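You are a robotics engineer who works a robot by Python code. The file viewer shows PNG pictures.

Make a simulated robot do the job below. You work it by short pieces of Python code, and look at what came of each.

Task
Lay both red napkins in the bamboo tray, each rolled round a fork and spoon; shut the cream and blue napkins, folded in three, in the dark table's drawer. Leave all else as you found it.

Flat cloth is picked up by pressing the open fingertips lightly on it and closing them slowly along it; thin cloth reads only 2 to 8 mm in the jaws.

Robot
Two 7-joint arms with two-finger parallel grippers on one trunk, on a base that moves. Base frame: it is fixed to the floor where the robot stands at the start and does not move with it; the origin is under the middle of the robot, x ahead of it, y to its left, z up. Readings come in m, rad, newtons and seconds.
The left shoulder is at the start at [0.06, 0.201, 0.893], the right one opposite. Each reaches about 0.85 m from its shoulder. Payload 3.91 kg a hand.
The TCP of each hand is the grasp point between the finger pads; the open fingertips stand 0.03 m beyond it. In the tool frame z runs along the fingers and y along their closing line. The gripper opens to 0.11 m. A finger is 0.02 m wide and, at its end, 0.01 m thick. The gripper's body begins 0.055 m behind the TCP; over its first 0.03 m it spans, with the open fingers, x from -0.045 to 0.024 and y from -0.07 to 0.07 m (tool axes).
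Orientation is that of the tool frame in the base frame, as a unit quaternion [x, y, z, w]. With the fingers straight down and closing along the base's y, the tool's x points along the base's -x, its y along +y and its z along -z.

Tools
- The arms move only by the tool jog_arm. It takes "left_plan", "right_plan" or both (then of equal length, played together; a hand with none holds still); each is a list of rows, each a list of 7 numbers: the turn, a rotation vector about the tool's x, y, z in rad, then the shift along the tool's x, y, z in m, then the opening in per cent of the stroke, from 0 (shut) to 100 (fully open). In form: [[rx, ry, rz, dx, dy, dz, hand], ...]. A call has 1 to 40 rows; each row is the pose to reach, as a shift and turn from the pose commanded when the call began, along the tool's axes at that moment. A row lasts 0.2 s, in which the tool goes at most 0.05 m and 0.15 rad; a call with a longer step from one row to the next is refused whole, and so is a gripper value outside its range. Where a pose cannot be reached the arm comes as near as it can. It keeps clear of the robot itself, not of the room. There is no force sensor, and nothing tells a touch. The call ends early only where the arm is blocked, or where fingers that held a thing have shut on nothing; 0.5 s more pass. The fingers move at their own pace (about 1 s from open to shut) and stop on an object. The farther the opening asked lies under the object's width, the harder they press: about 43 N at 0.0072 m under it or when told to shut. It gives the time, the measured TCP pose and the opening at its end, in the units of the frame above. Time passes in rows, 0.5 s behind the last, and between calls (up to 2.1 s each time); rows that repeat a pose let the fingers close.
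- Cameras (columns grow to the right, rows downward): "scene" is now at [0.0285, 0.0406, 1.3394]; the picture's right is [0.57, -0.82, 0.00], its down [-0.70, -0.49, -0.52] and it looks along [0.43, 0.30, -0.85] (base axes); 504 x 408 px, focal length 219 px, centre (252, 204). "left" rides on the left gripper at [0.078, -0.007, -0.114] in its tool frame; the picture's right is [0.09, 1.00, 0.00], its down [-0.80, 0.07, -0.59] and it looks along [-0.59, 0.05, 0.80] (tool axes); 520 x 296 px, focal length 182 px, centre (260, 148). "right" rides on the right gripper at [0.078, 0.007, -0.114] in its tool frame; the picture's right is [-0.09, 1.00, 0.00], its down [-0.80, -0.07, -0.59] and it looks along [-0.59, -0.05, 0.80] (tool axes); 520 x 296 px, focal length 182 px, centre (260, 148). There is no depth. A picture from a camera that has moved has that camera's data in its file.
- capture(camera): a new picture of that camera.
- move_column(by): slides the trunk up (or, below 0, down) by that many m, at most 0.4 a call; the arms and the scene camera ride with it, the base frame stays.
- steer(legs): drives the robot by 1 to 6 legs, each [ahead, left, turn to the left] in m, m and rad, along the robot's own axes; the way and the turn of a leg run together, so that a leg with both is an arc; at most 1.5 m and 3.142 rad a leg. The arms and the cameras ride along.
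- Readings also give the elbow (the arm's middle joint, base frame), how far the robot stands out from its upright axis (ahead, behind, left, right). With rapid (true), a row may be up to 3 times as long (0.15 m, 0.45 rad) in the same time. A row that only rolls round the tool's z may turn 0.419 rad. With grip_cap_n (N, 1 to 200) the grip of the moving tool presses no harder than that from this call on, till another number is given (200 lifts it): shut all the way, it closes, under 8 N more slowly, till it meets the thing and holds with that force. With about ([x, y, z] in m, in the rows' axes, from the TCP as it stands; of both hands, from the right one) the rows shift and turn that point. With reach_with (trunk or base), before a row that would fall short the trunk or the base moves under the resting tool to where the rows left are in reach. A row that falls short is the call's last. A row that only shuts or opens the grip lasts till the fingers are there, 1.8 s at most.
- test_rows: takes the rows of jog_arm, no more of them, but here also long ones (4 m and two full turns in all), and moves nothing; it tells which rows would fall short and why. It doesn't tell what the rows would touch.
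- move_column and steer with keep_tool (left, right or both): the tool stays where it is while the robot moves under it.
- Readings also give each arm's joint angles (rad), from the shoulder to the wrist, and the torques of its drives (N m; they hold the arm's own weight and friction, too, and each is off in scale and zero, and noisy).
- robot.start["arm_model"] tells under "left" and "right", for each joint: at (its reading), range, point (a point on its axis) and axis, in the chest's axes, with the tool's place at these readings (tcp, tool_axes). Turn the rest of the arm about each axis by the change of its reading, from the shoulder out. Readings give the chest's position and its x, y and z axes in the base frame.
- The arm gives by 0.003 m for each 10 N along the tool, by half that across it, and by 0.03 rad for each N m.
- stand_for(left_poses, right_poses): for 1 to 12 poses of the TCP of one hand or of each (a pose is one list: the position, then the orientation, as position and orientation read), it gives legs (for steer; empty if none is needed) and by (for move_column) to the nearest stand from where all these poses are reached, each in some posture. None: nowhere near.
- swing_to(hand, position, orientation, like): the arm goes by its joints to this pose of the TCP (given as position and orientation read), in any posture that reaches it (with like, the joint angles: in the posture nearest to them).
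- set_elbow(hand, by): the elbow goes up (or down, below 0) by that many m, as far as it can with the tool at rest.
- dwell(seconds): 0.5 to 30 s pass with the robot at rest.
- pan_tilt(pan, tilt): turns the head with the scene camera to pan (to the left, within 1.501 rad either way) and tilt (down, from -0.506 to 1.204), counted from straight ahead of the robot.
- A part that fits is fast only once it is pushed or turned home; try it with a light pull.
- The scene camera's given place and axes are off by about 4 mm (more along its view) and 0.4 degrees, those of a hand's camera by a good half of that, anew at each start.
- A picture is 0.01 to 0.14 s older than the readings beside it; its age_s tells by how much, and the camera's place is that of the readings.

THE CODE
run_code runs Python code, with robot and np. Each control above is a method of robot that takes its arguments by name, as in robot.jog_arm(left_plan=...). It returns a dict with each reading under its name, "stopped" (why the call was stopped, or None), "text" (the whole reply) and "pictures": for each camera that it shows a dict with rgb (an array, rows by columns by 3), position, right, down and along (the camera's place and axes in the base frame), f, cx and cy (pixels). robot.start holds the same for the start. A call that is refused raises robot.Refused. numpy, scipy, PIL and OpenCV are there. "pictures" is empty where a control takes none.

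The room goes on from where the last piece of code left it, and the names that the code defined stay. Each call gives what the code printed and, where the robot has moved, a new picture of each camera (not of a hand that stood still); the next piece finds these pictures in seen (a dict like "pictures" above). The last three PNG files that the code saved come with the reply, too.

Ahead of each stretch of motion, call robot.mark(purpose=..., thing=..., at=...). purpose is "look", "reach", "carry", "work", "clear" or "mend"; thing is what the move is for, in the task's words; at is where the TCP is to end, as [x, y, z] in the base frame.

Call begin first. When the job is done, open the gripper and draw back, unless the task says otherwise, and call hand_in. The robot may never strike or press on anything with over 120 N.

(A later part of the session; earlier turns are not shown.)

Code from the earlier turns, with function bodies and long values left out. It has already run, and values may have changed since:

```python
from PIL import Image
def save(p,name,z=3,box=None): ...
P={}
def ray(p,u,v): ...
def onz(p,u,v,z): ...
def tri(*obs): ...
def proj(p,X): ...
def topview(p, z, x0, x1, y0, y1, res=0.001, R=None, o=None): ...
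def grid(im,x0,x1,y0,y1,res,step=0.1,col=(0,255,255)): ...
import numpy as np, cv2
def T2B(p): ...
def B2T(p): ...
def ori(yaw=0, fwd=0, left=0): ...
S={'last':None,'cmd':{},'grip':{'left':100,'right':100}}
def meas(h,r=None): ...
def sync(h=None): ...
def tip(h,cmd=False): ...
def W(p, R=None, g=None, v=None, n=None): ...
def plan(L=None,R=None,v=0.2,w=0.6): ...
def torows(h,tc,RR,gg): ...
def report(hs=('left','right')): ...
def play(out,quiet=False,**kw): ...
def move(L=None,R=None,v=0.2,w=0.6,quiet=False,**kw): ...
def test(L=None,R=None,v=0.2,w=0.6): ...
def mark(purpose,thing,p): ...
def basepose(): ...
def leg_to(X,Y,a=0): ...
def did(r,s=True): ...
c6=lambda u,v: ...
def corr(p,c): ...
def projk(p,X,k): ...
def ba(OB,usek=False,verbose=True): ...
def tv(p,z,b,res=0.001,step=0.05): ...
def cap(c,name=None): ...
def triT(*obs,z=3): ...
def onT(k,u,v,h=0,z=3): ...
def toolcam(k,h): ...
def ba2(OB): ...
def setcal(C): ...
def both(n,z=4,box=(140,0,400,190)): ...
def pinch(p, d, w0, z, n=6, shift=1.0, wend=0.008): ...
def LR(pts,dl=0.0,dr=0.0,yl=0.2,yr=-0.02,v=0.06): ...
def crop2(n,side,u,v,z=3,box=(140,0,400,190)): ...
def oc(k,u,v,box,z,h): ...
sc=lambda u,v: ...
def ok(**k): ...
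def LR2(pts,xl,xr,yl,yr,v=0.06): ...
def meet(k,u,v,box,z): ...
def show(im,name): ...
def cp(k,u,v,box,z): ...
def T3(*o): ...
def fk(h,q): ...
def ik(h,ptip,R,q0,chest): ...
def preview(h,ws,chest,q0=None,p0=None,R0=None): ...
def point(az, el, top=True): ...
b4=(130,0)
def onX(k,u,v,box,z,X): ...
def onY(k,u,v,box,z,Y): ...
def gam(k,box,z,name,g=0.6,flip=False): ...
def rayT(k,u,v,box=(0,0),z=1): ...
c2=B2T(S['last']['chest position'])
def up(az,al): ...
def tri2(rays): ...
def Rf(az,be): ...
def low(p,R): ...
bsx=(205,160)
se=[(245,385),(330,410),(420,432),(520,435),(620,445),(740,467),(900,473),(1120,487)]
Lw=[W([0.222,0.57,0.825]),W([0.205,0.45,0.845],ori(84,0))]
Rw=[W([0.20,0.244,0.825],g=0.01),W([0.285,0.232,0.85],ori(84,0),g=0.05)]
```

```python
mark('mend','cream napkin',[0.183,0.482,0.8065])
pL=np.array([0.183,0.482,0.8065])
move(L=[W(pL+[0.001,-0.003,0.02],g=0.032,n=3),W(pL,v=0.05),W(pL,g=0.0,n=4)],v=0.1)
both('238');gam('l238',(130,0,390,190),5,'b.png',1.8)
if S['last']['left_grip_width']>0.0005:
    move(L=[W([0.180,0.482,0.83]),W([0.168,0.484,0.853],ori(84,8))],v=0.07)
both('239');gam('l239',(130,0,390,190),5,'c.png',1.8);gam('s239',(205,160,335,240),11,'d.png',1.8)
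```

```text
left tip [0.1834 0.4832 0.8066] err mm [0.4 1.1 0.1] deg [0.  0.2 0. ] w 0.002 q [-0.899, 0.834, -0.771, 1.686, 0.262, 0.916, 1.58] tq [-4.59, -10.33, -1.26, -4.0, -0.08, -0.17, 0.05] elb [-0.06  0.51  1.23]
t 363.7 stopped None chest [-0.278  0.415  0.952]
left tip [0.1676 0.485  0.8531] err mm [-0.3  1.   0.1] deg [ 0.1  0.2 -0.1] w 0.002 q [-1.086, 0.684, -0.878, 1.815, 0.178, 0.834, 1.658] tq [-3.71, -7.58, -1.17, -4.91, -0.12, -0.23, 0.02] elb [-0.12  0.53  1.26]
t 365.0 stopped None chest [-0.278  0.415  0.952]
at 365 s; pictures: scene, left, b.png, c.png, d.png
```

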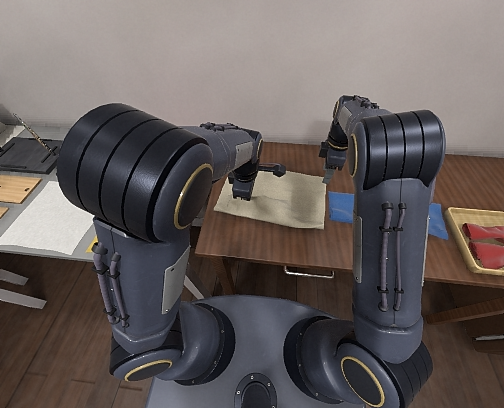

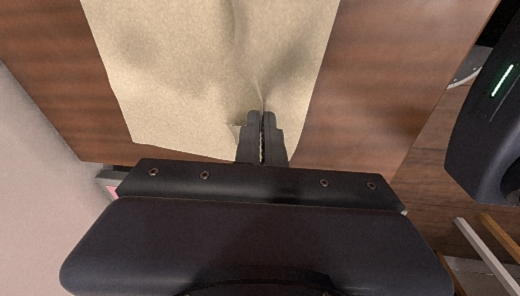

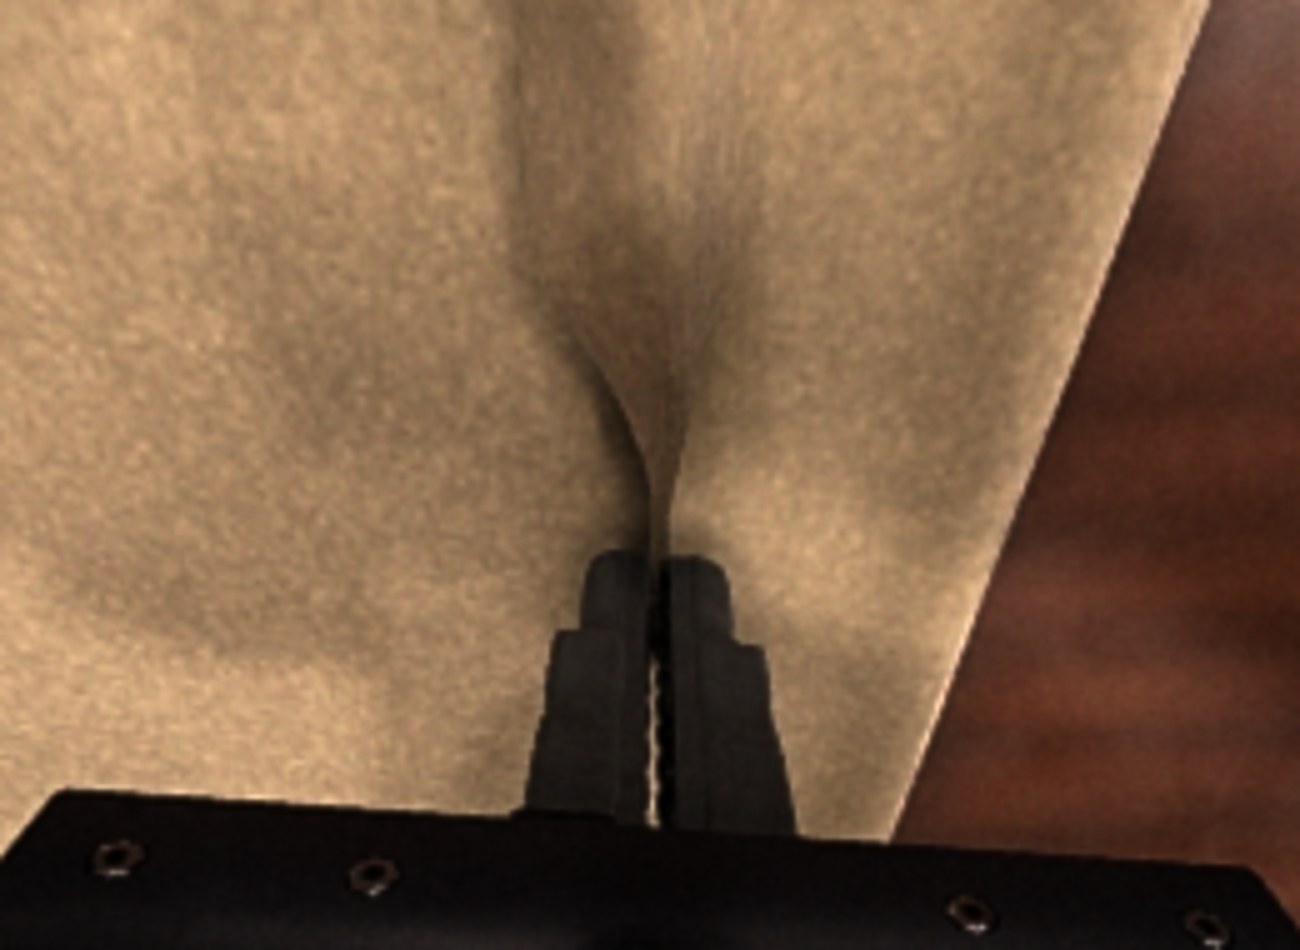

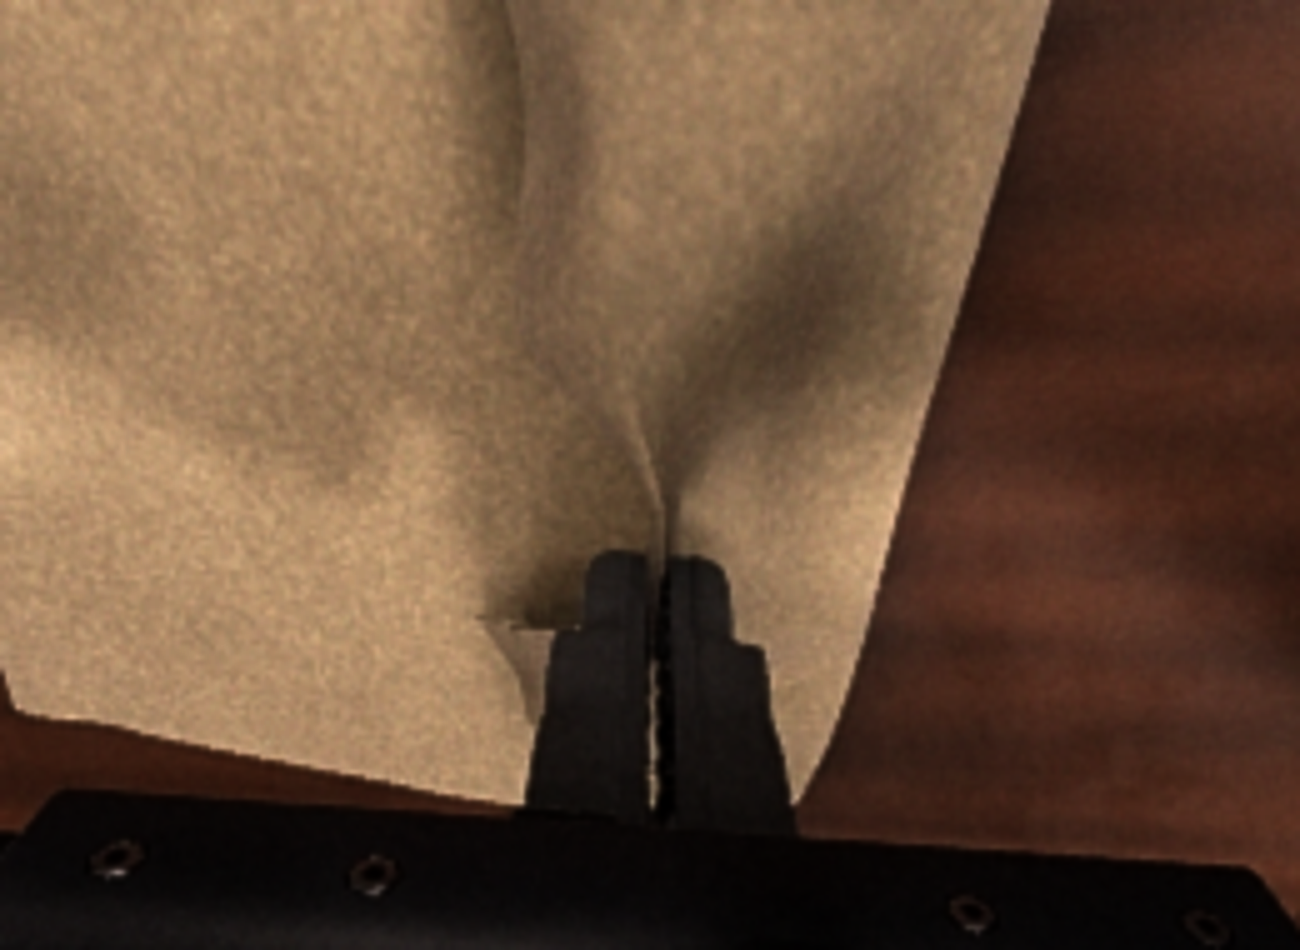

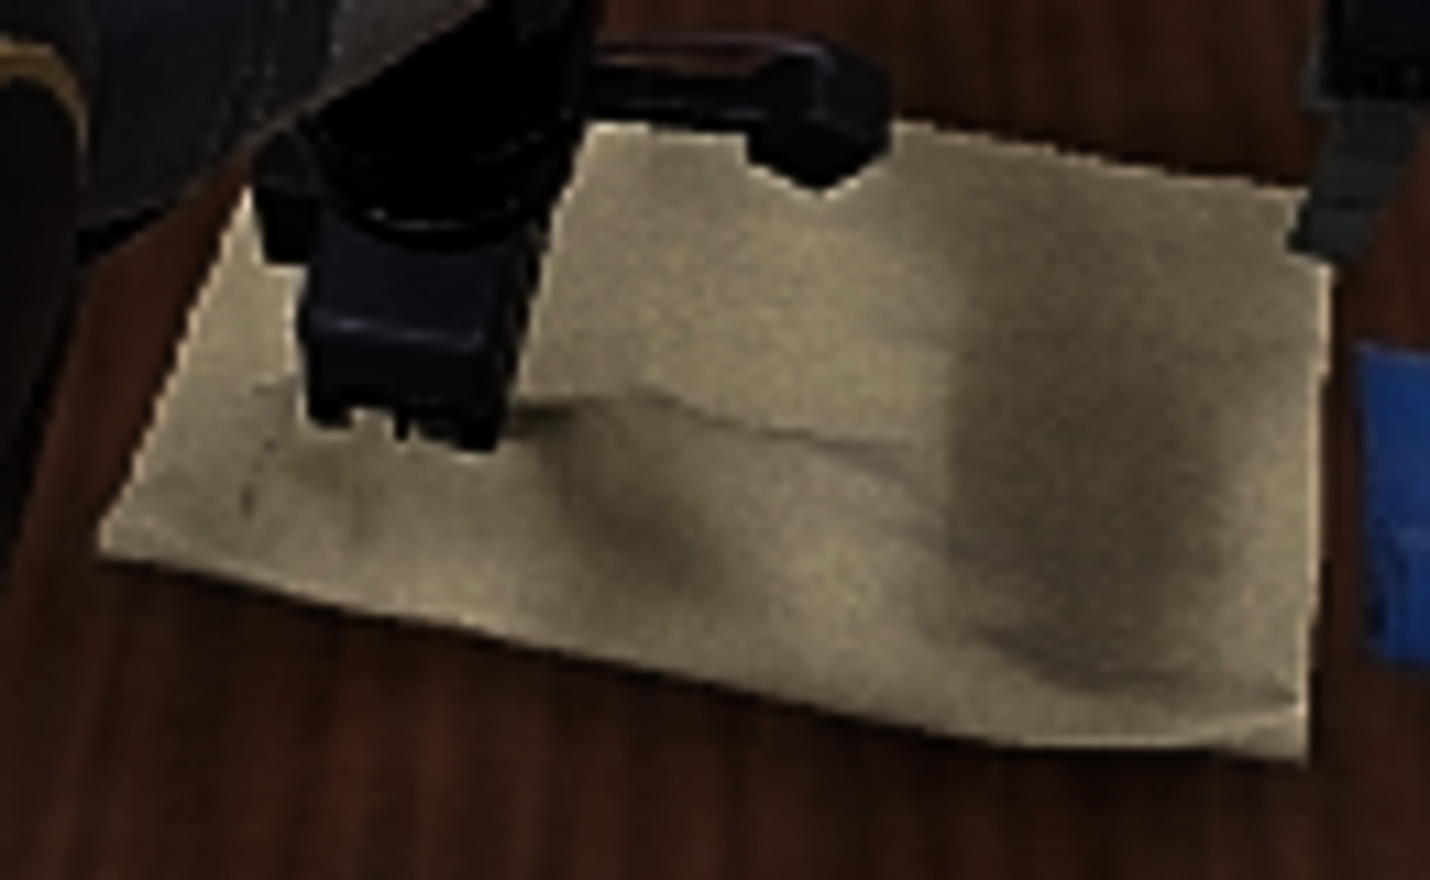

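```python
def avg(cam,name,n=6):
    ims=[]
    for i in range(n): ims.append(cap(cam,name)['rgb'].astype(float) if isinstance(cap(cam,name),dict) else P[name]['rgb'].astype(float))
    P[name]=dict(P[name]);P[name]['rgb']=np.mean(ims,0).round().astype(np.uint8);print(cam,'noise between frames',np.abs(ims[0]-ims[1]).mean())
def stretch(k,box,z,name,lo=5,hi=99.5,mask=True):
    im=Image.fromarray(P[k]['rgb']).crop(box);im=im.resize((im.width*z,im.height*z),Image.BICUBIC)
    a=np.asarray(im).astype(float);g=a.mean(2);m=(a[...,1]>0.78*a[...,0])&(a[...,2]<0.9*a[...,0])&(g>70)
    l,h=np.percentile(g[m],[0.3,99.7]);Image.fromarray(np.clip((g-l)/(h-l)*235+20,0,255).astype(np.uint8)).save(name)
avg('left','l240',4);avg('scene','s240',4)
stretch('l240',(70,0,350,175),5,'b.png');stretch('s240',(205,160,335,240),11,'c.png');stretch('l238',(130,0,390,190),5,'d.png')
```

```text
left noise between frames 8.126879764379764
scene noise between frames 1.0625988821454508
at 365 s; pictures: b.png, c.png, d.png
```

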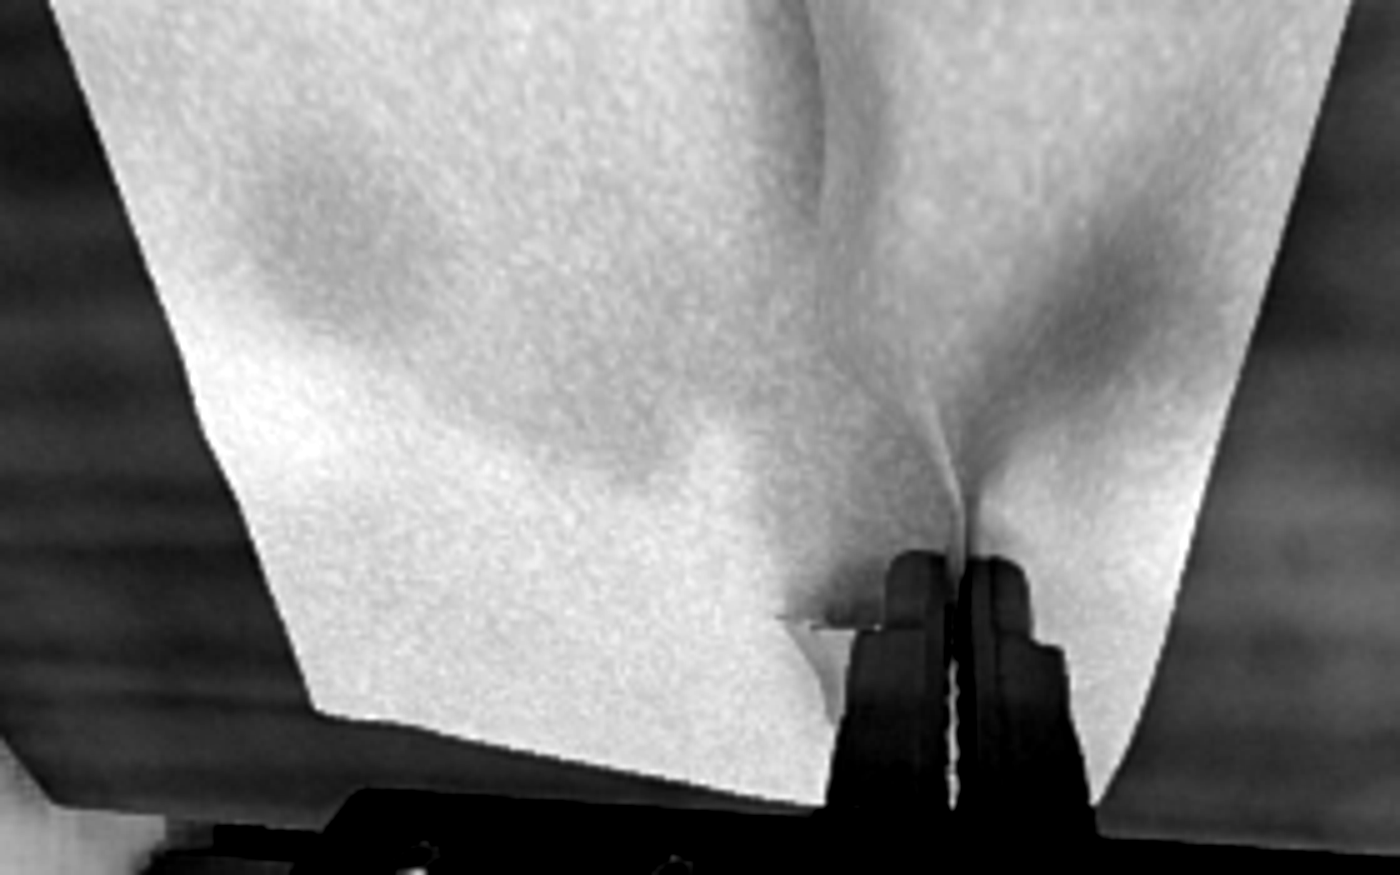

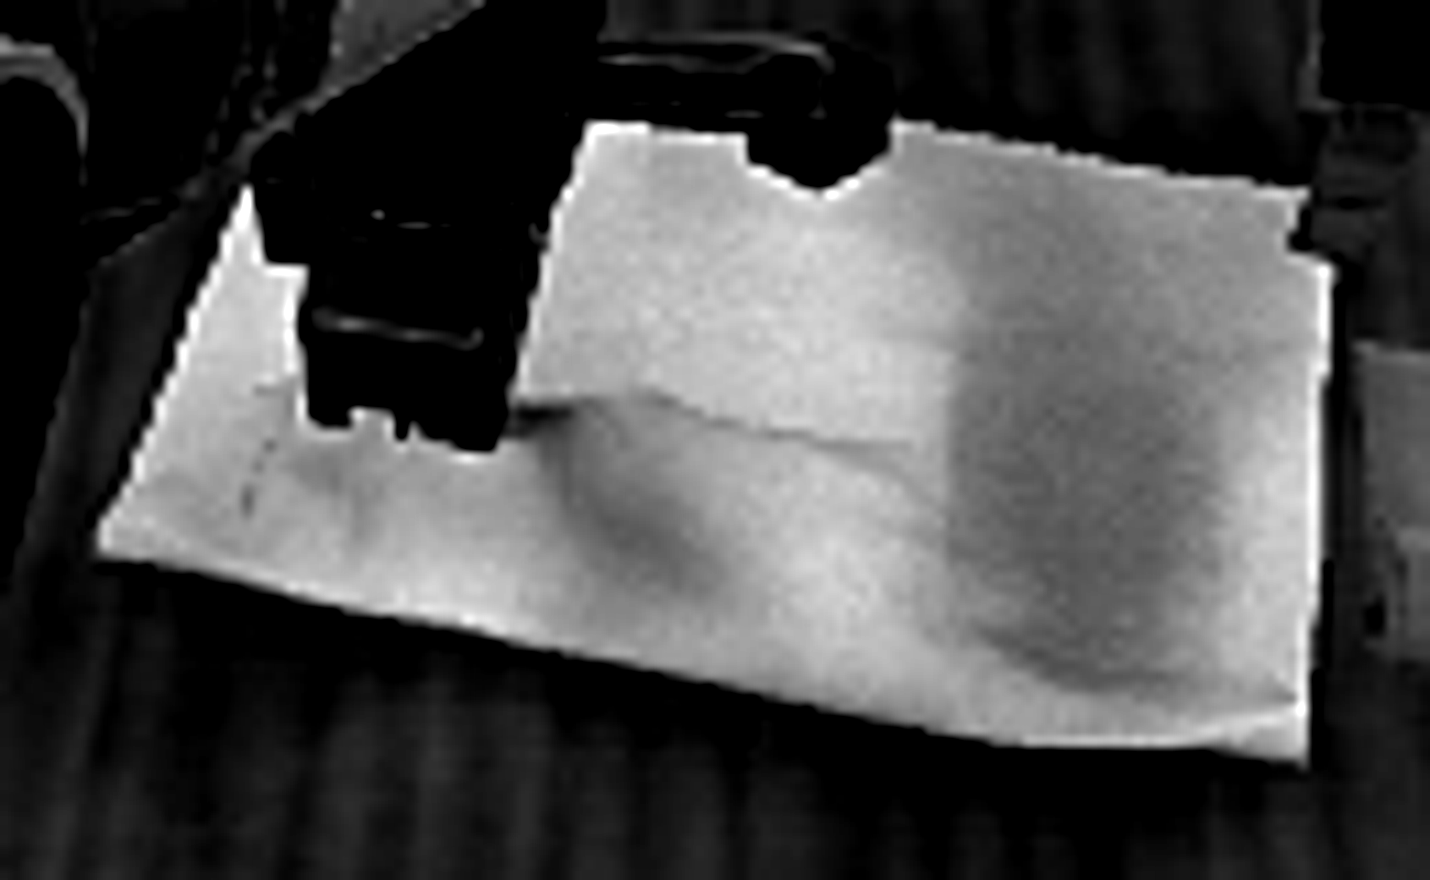

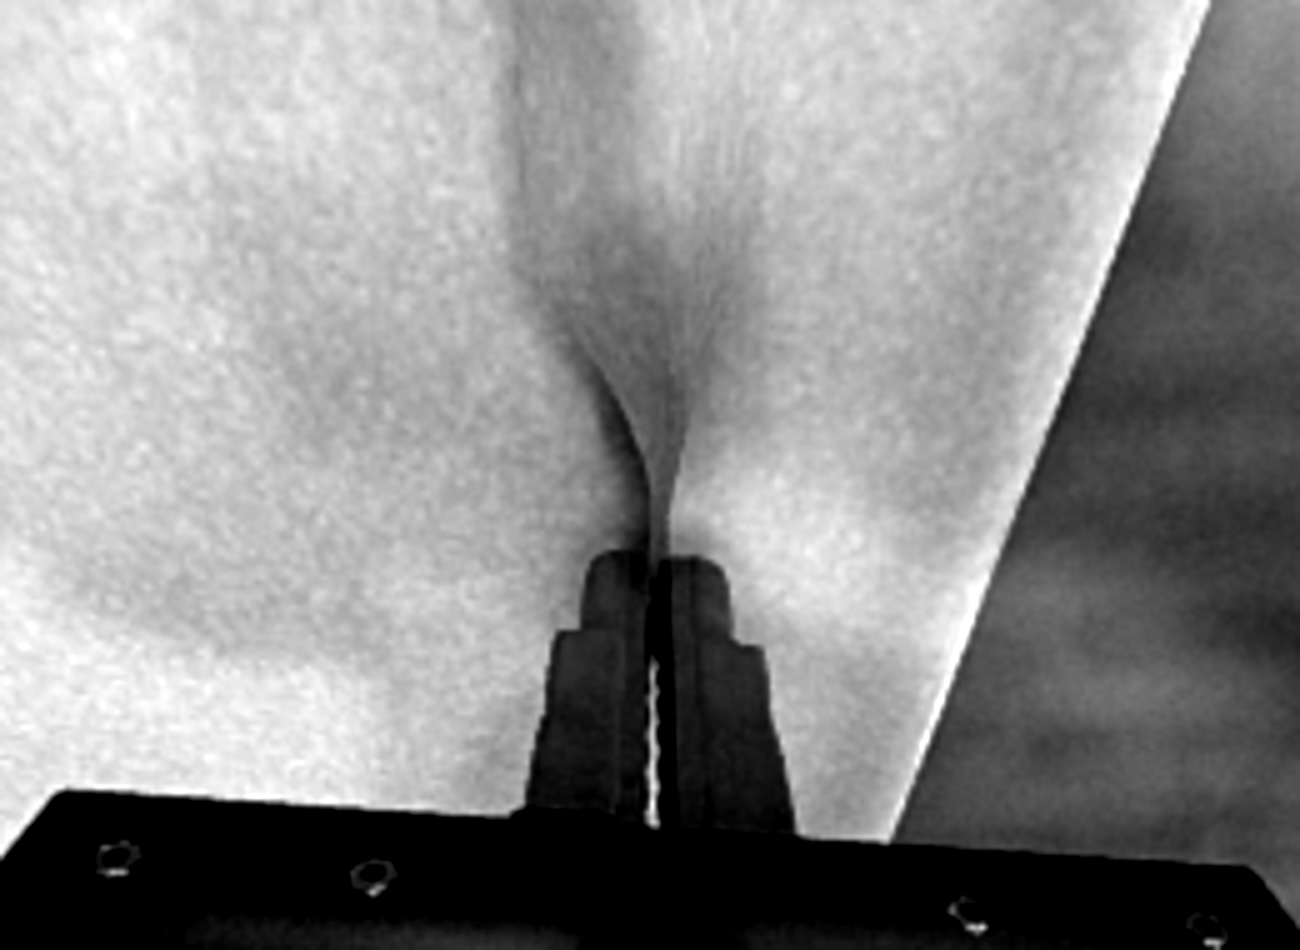

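```python
bq=(70,0)
for u,v in [(810,0),(822,130),(820,230),(835,345),(920,430),(780,618)]: print((u,v),oc('l240',u,v,bq,5,0.025),oc('l240',u,v,bq,5,0.045))
for u,v in [(50,0),(130,215),(200,425),(315,710),(800,800)]: print('far edge',oc('l240',u,v,bq,5,0.001))
for u,v in [(1350,0),(1240,390),(1150,690),(1100,800)]: print('fold',oc('l240',u,v,bq,5,0.008))
show(tv(P['s240'],0.803,(0.03,0.45,0.15,0.68),0.0005),'d.png')
Rp=ori(84,-12,38)
print(low([0.24,0.445,0.802],Rp));preview('right',[([0.25,0.40,0.85],Rp),([0.24,0.445,0.802],Rp)],c2)
print(ok(R=[W([0.25,0.41,0.85],Rp,g=0),W([0.24,0.445,0.804],Rp),W([0.27,0.442,0.804],Rp)]))
```

```text
(810, 0) [0.1922 0.3998 0.8245] [0.187  0.4007 0.8445]
(822, 130) [0.1922 0.416  0.8245] [0.1869 0.415  0.8445]
(820, 230) [0.1941 0.4301 0.8245] [0.1886 0.4275 0.8445]
(835, 345) [0.1933 0.4486 0.8245] [0.1879 0.4438 0.8445]
(920, 430) [0.1782 0.4636 0.8245] [0.1746 0.4571 0.8445]
(780, 618) [0.2116 0.506  0.8245] [0.2041 0.4945 0.8445]
far edge [0.3457 0.3945 0.8005]
far edge [0.3511 0.4299 0.8005]
far edge [0.3601 0.4744 0.8005]
far edge [0.3706 0.5594 0.8005]
far edge [0.223  0.5806 0.8005]
fold [0.1109 0.4014 0.8075]
fold [0.1179 0.46   0.8075]
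fold [0.1275 0.5305 0.8075]
fold [0.1368 0.5663 0.8075]
(array([0.32 , 0.373, 0.835]), np.float64(0.791))
right [0.25 0.4  0.85] q [-0.4   0.9  -0.48  1.28  0.72  1.32 -1.67] err 0.0 elb [0.02 0.24 1.18] wrist [0.3  0.26 1.03]
right [0.24  0.445 0.802] q [-0.43  0.99 -0.43  1.32  0.77  1.18 -1.69] err 0.0 elb [0.04 0.26 1.17] wrist [0.29 0.3  0.98]
10 rows: every row is in reach
True
at 365 s; pictures: scene, d.png
```

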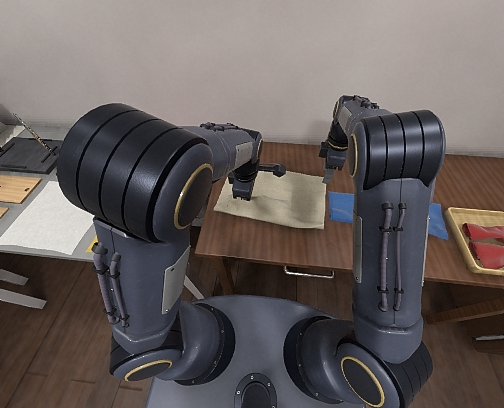

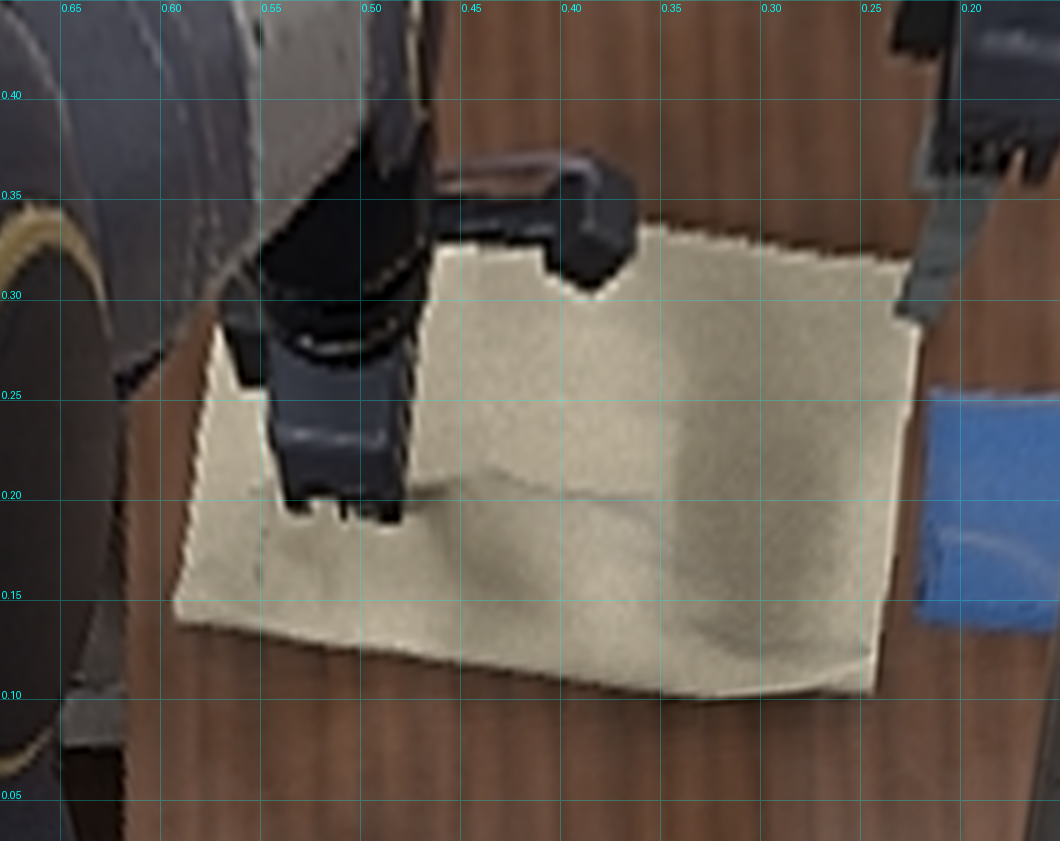

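```python
mark('mend','cream napkin',[0.182,0.482,0.81])
move(L=[W([0.184,0.483,0.832],ori(84,20)),W([0.183,0.482,0.811],ori(84,24))],v=0.06)
both('241');stretch('l241',(70,0,390,175),4,'b.png')
S['grip']['left']=0.003/0.11*100
mark('clear','cream napkin',[0.33,0.55,0.86])
move(L=[W([0.184,0.482,0.812],g=0.02,n=2),W([0.18,0.484,0.85],ori(84,15),g=0.026),W([0.30,0.535,0.875],ori(82,0),g=0.05)],v=0.14)
both('242');stretch('l242',(170,0,490,130),4,'c.png');stretch('s242',(205,160,335,240),11,'d.png')
```

```text
left tip [0.1829 0.4833 0.8115] err mm [-0.   1.2  0.5] deg [ 0.3  0.1 -0.1] w 0.002 q [-1.143, 0.749, -0.88, 2.035, 0.199, 0.332, 1.695] tq [-3.33, -7.43, -1.05, -4.13, 0.01, -0.6, 0.1] elb [-0.12  0.51  1.26]
t 366.4 stopped None chest [-0.278  0.415  0.952]
left tip [0.3003 0.5361 0.8752] err mm [0.5 1.2 0.2] deg [-0.2  0.3  0. ] w 0.05 q [-0.618, 0.918, -0.754, 1.133, 0.239, 1.292, 1.445] tq [-6.99, -14.43, -1.23, -5.01, -0.02, -0.19, 0.13] elb [-0.    0.54  1.2 ]
t 369.3 stopped None chest [-0.277  0.415  0.952]
at 369 s; pictures: scene, left, b.png, c.png, d.png
```

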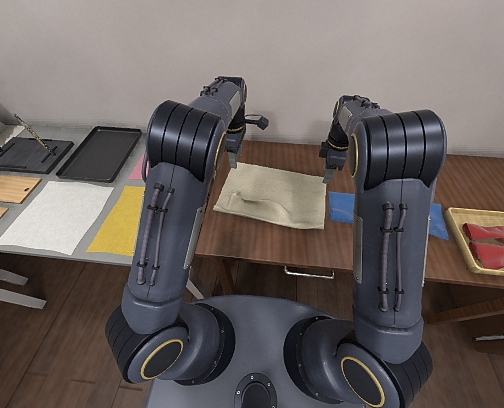

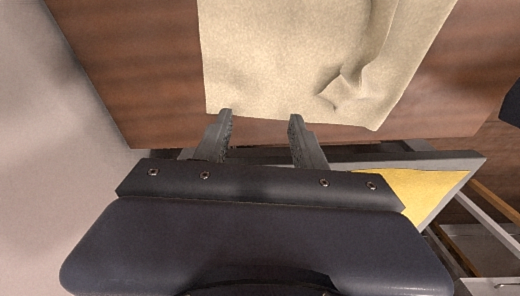

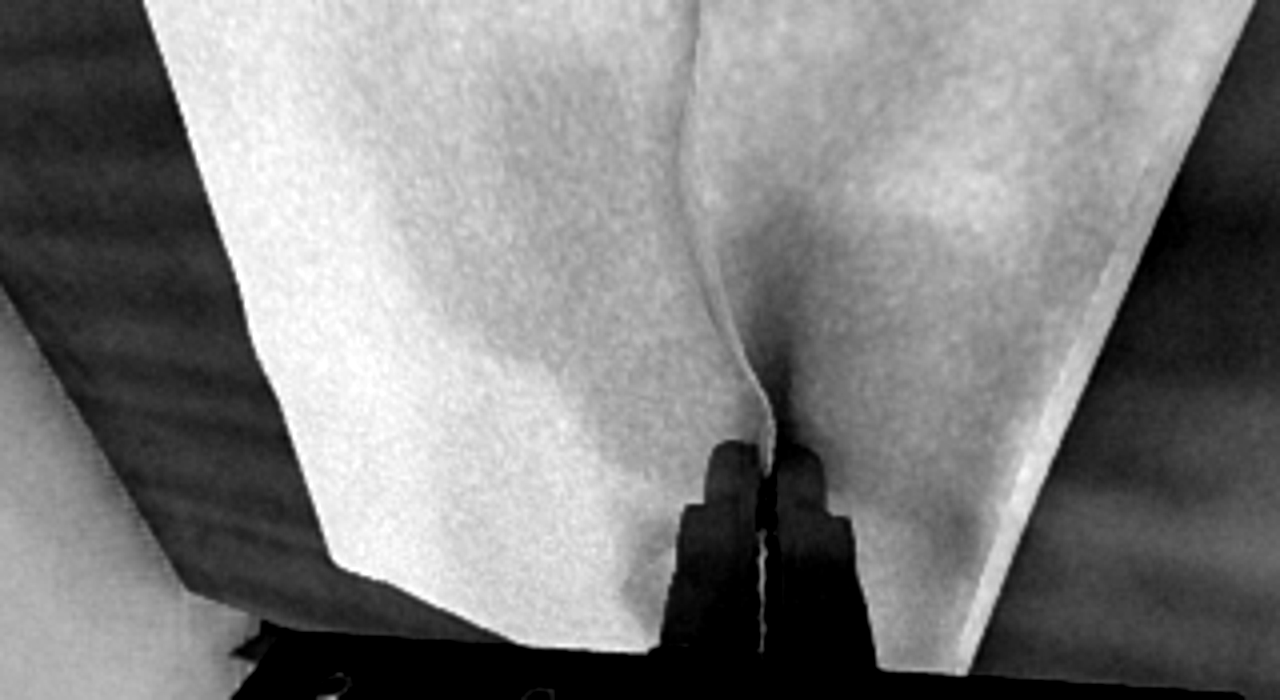

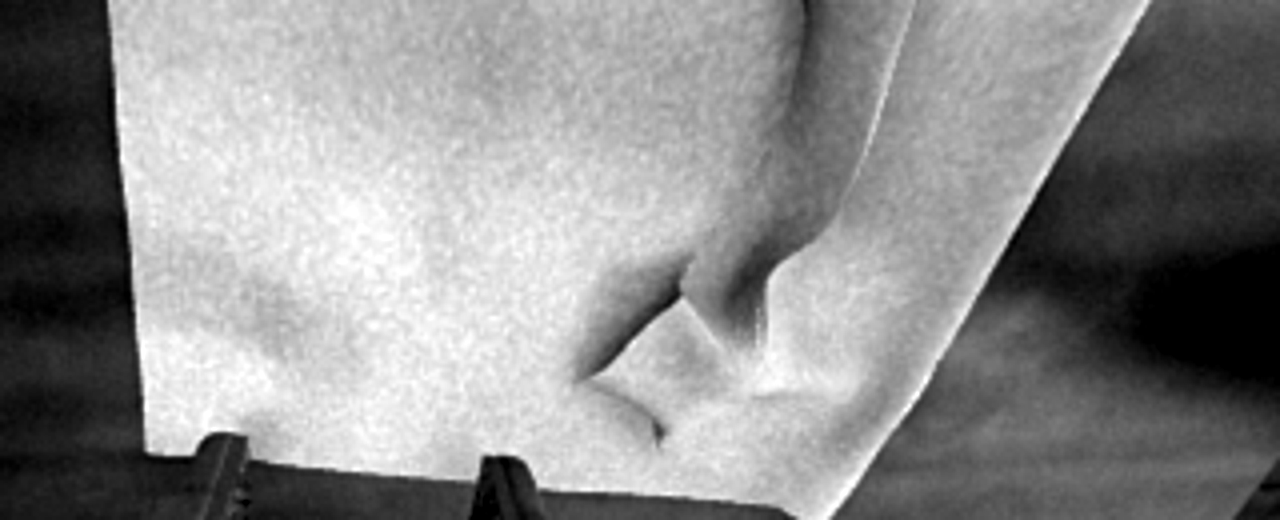

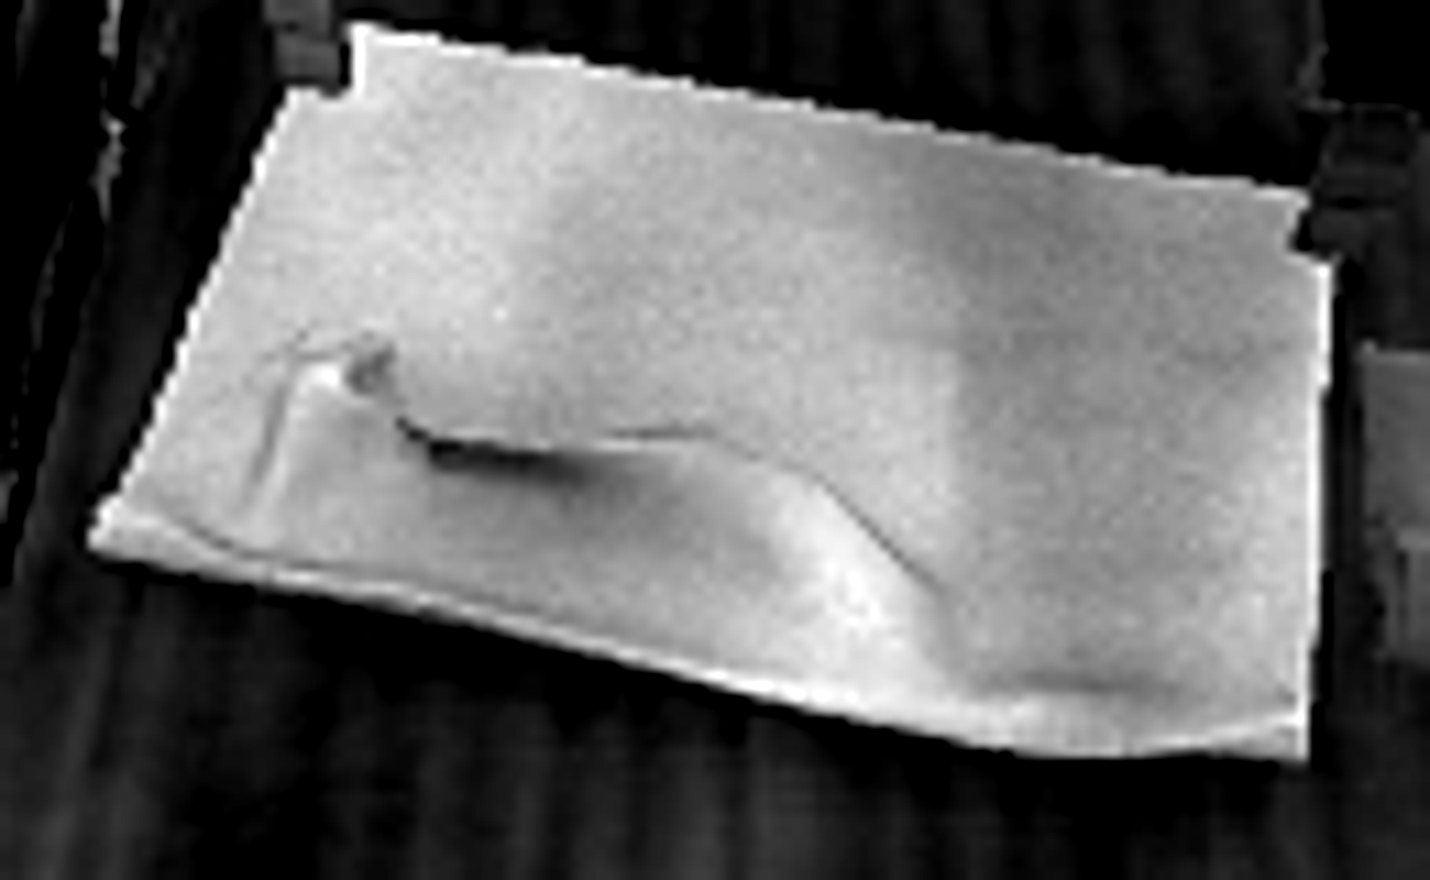

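```python
cap('right','r242')
KL=oc('l242',147,453,(170,0),4,0.001);print(KL,oc('l242',110,5,(170,0),4,0.001),oc('l242',460,480,(170,0),4,0.001))
KR=oc('r237',484,478,b4,5,0.001);print(KR,oc('r237',548,870,b4,5,0.001),oc('r237',760,452,b4,5,0.001))
save(P['r242'],'c.png',5,(130,0,390,190))
```

```text
[0.3723 0.5605 0.8005] [0.3547 0.4467 0.8005] [0.2696 0.5762 0.8005]
[0.3199 0.216  0.8005] [0.3368 0.3326 0.8005] [0.2604 0.2221 0.8005]
at 369 s; pictures: c.png
```

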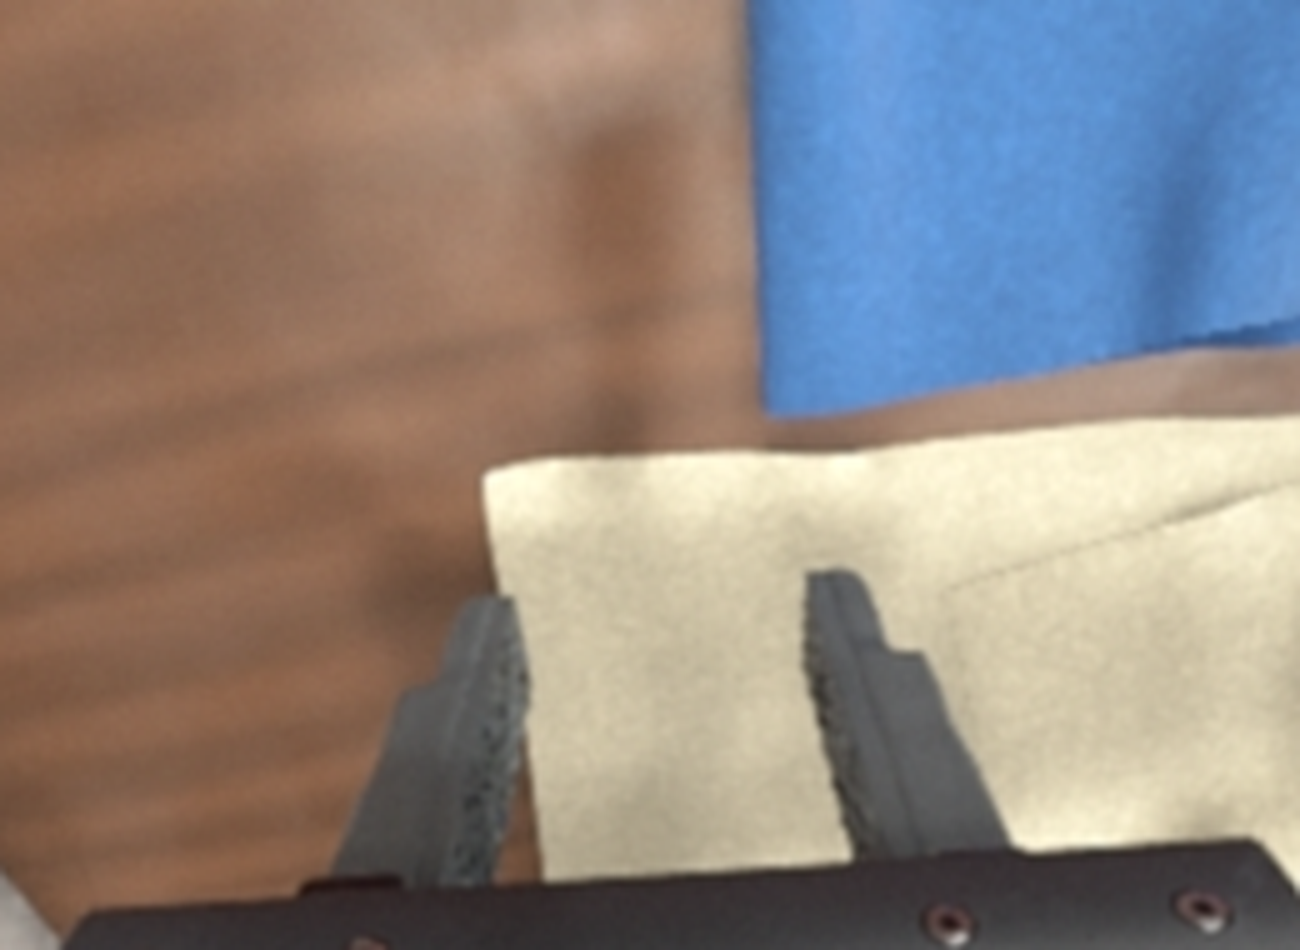

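```python
mark('mend','cream napkin',[0.344,0.553,0.7985])
pL=np.array([0.3437,0.552,0.7985]);pR=np.array([0.2945,0.228,0.7985])
move(L=[W(pL+[0,0,0.012],ori(81.5,0),g=0.044),W(pL,v=0.03)],R=[W(pR+[0,0,0.012],ori(82,0),g=0.044),W(pR,v=0.03)],v=0.12)
move(L=pinch(pL,np.array([1.,0,0]),0.044,0.7985,7,shift=0.0),R=pinch(pR,np.array([1.,0,0]),0.044,0.7985,7,shift=0.0))
both('243');save(P['r243'],'b.png',5,(130,0,390,190));save(P['l243'],'c.png',5,(130,0,390,190))
```

```text
left tip [0.3445 0.5534 0.8012] err mm [0.7 1.4 2.7] deg [-0.  -0.2  0. ] w 0.0439 q [-0.459, 1.091, -0.7, 0.991, 0.278, 1.218, 1.396] tq [-6.0, -13.04, -0.62, -3.79, 0.1, -0.08, 0.08] elb [0.05 0.55 1.14]
right tip [0.2946 0.229  0.8011] err mm [0.1 1.  2.6] deg [-0.  -0.  -0.2] w 0.0439 q [-0.506, 0.944, -0.778, 1.295, 0.291, 1.08, -1.581] tq [-4.5, -10.73, -0.72, -5.8, -0.1, 0.07, 0.21] elb [0.02 0.27 1.18]
t 371.0 stopped None chest [-0.278  0.415  0.952]
left tip [0.3447 0.5528 0.8011] err mm [0.9 0.8 2.6] deg [-0.  -0.2 -0.1] w 0.0022 q [-0.459, 1.093, -0.698, 0.988, 0.276, 1.22, 1.396] tq [-6.23, -13.41, -0.87, -3.74, 0.05, -0.3, 0.08] elb [0.05 0.55 1.14]
right tip [0.2945 0.229  0.8011] err mm [0.1 1.  2.6] deg [-0.1  0.1 -0.3] w 0.002 q [-0.504, 0.946, -0.778, 1.292, 0.29, 1.084, -1.58] tq [-4.91, -11.37, -1.27, -5.6, -0.24, -0.14, 0.16] elb [0.02 0.27 1.18]
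t 378.5 stopped None chest [-0.278  0.415  0.952]
at 379 s; pictures: scene, right, left, b.png, c.png
```

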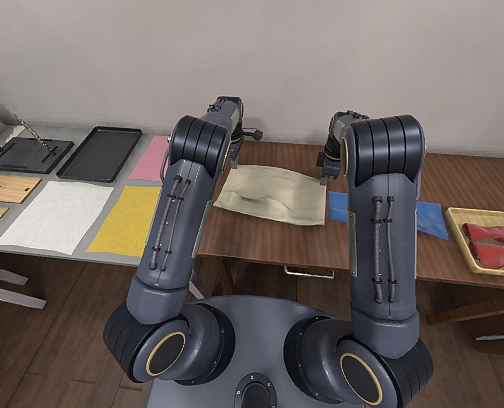

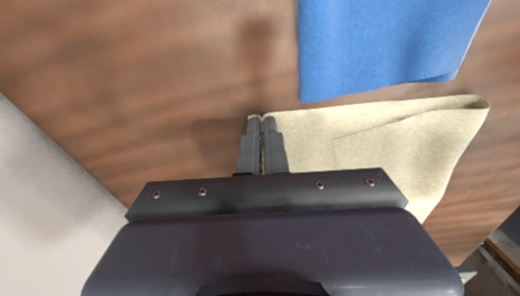

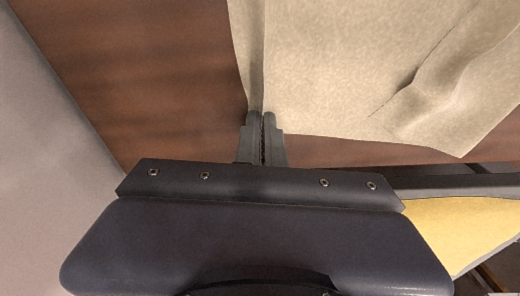

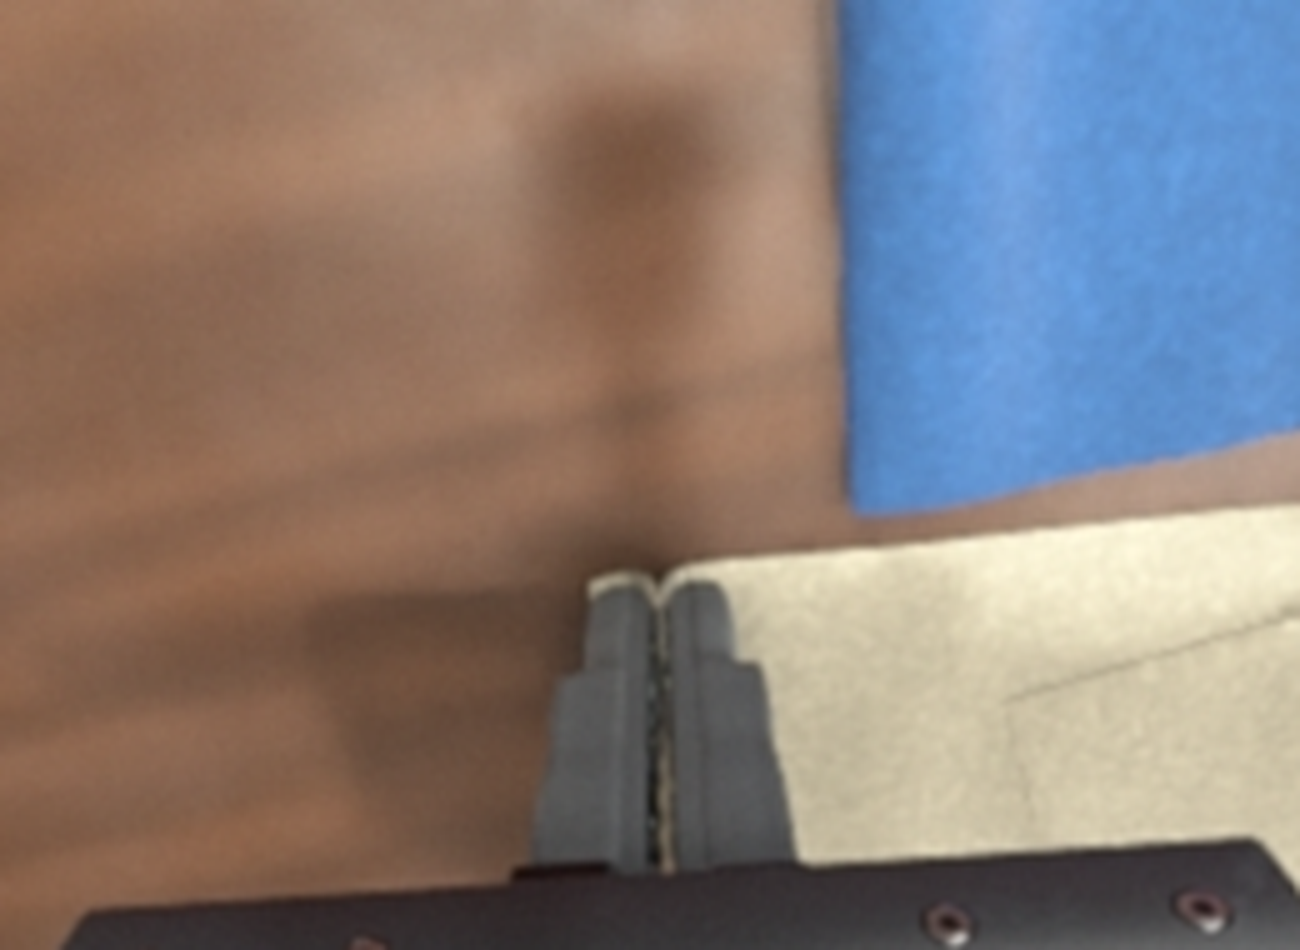

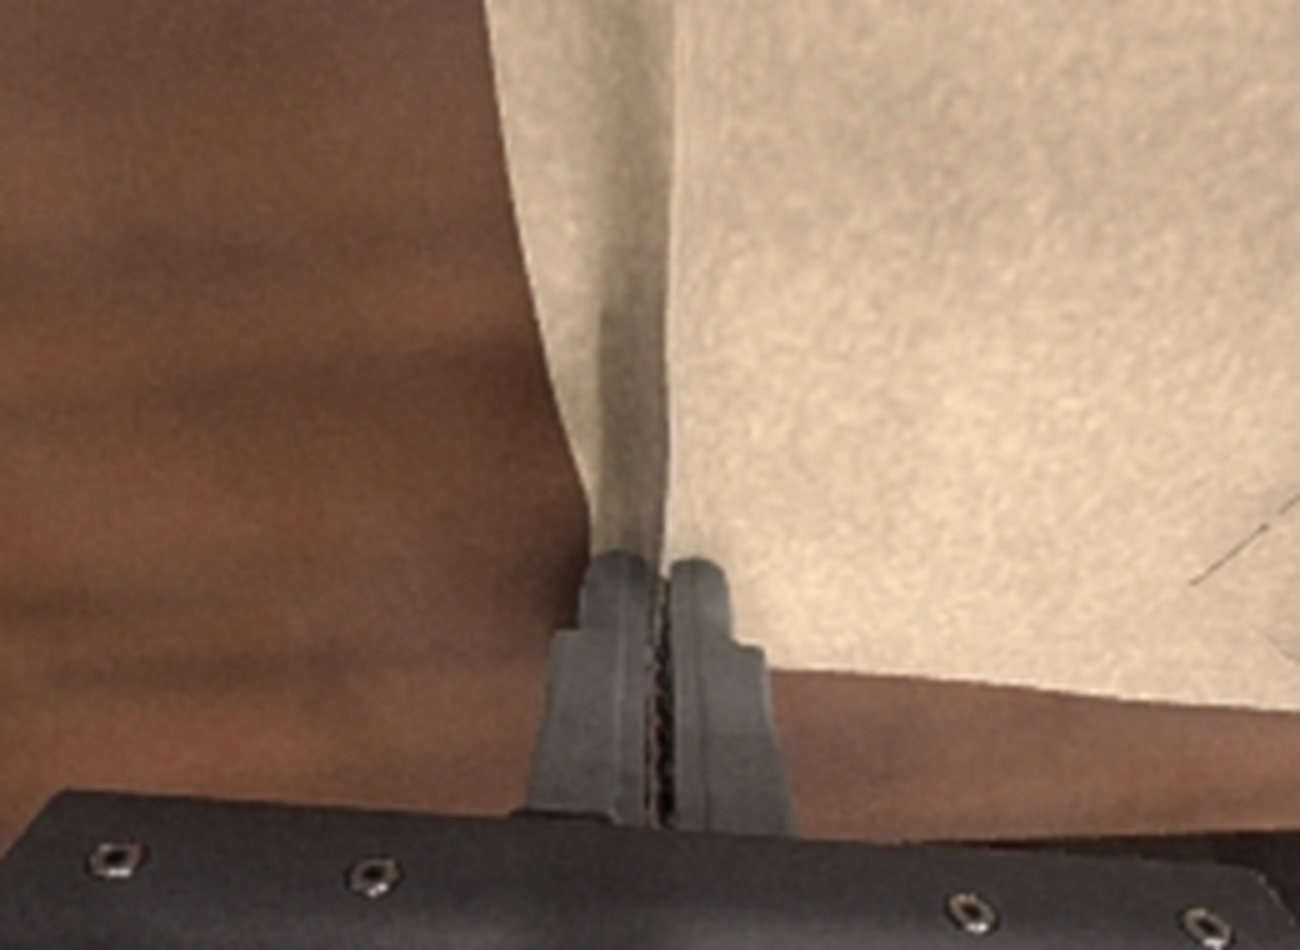

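```python
mark('mend','cream napkin',[0.02,0.584,1.14])
Lw=[W([0.30,0.562,0.88],ori(84,4)),W([0.17,0.578,1.05],ori(88,15)),W([0.02,0.584,1.14],ori(90,22))]
Rw=[W([0.265,0.236,0.88],ori(84,4)),W([0.16,0.25,1.05],ori(88,15)),W([0.02,0.256,1.14],ori(90,22))]
if ok(L=Lw,R=Rw): move(L=Lw,R=Rw,v=0.2)
both('244');save(P['s244'],'c.png',4,(90,40,430,330));save(P['l244'],'b.png',3)
```

```text
14 rows: every row is in reach
left tip [0.0199 0.5861 1.1401] err mm [-0.1  2.1  0.1] deg [-0.2 -0.   0.1] w 0.0022 q [-1.744, -0.337, -0.609, 1.679, -0.707, 1.841, 2.517] tq [-1.14, 6.86, 2.41, -4.67, -0.43, -0.5, 0.08] elb [-0.2   0.83  1.21]
right tip [0.0196 0.258  1.1411] err mm [-0.4  2.   1.1] deg [ 0.1  0.1 -0.2] w 0.002 q [-1.78, -0.305, -0.637, 1.67, -0.693, 1.834, -0.6] tq [-1.16, 4.58, 3.19, -7.31, -0.49, -0.13, 0.2] elb [-0.2   0.01  1.22]
t 381.8 stopped None chest [-0.279  0.415  0.952]
at 384 s; pictures: scene, right, left, c.png, b.png
```

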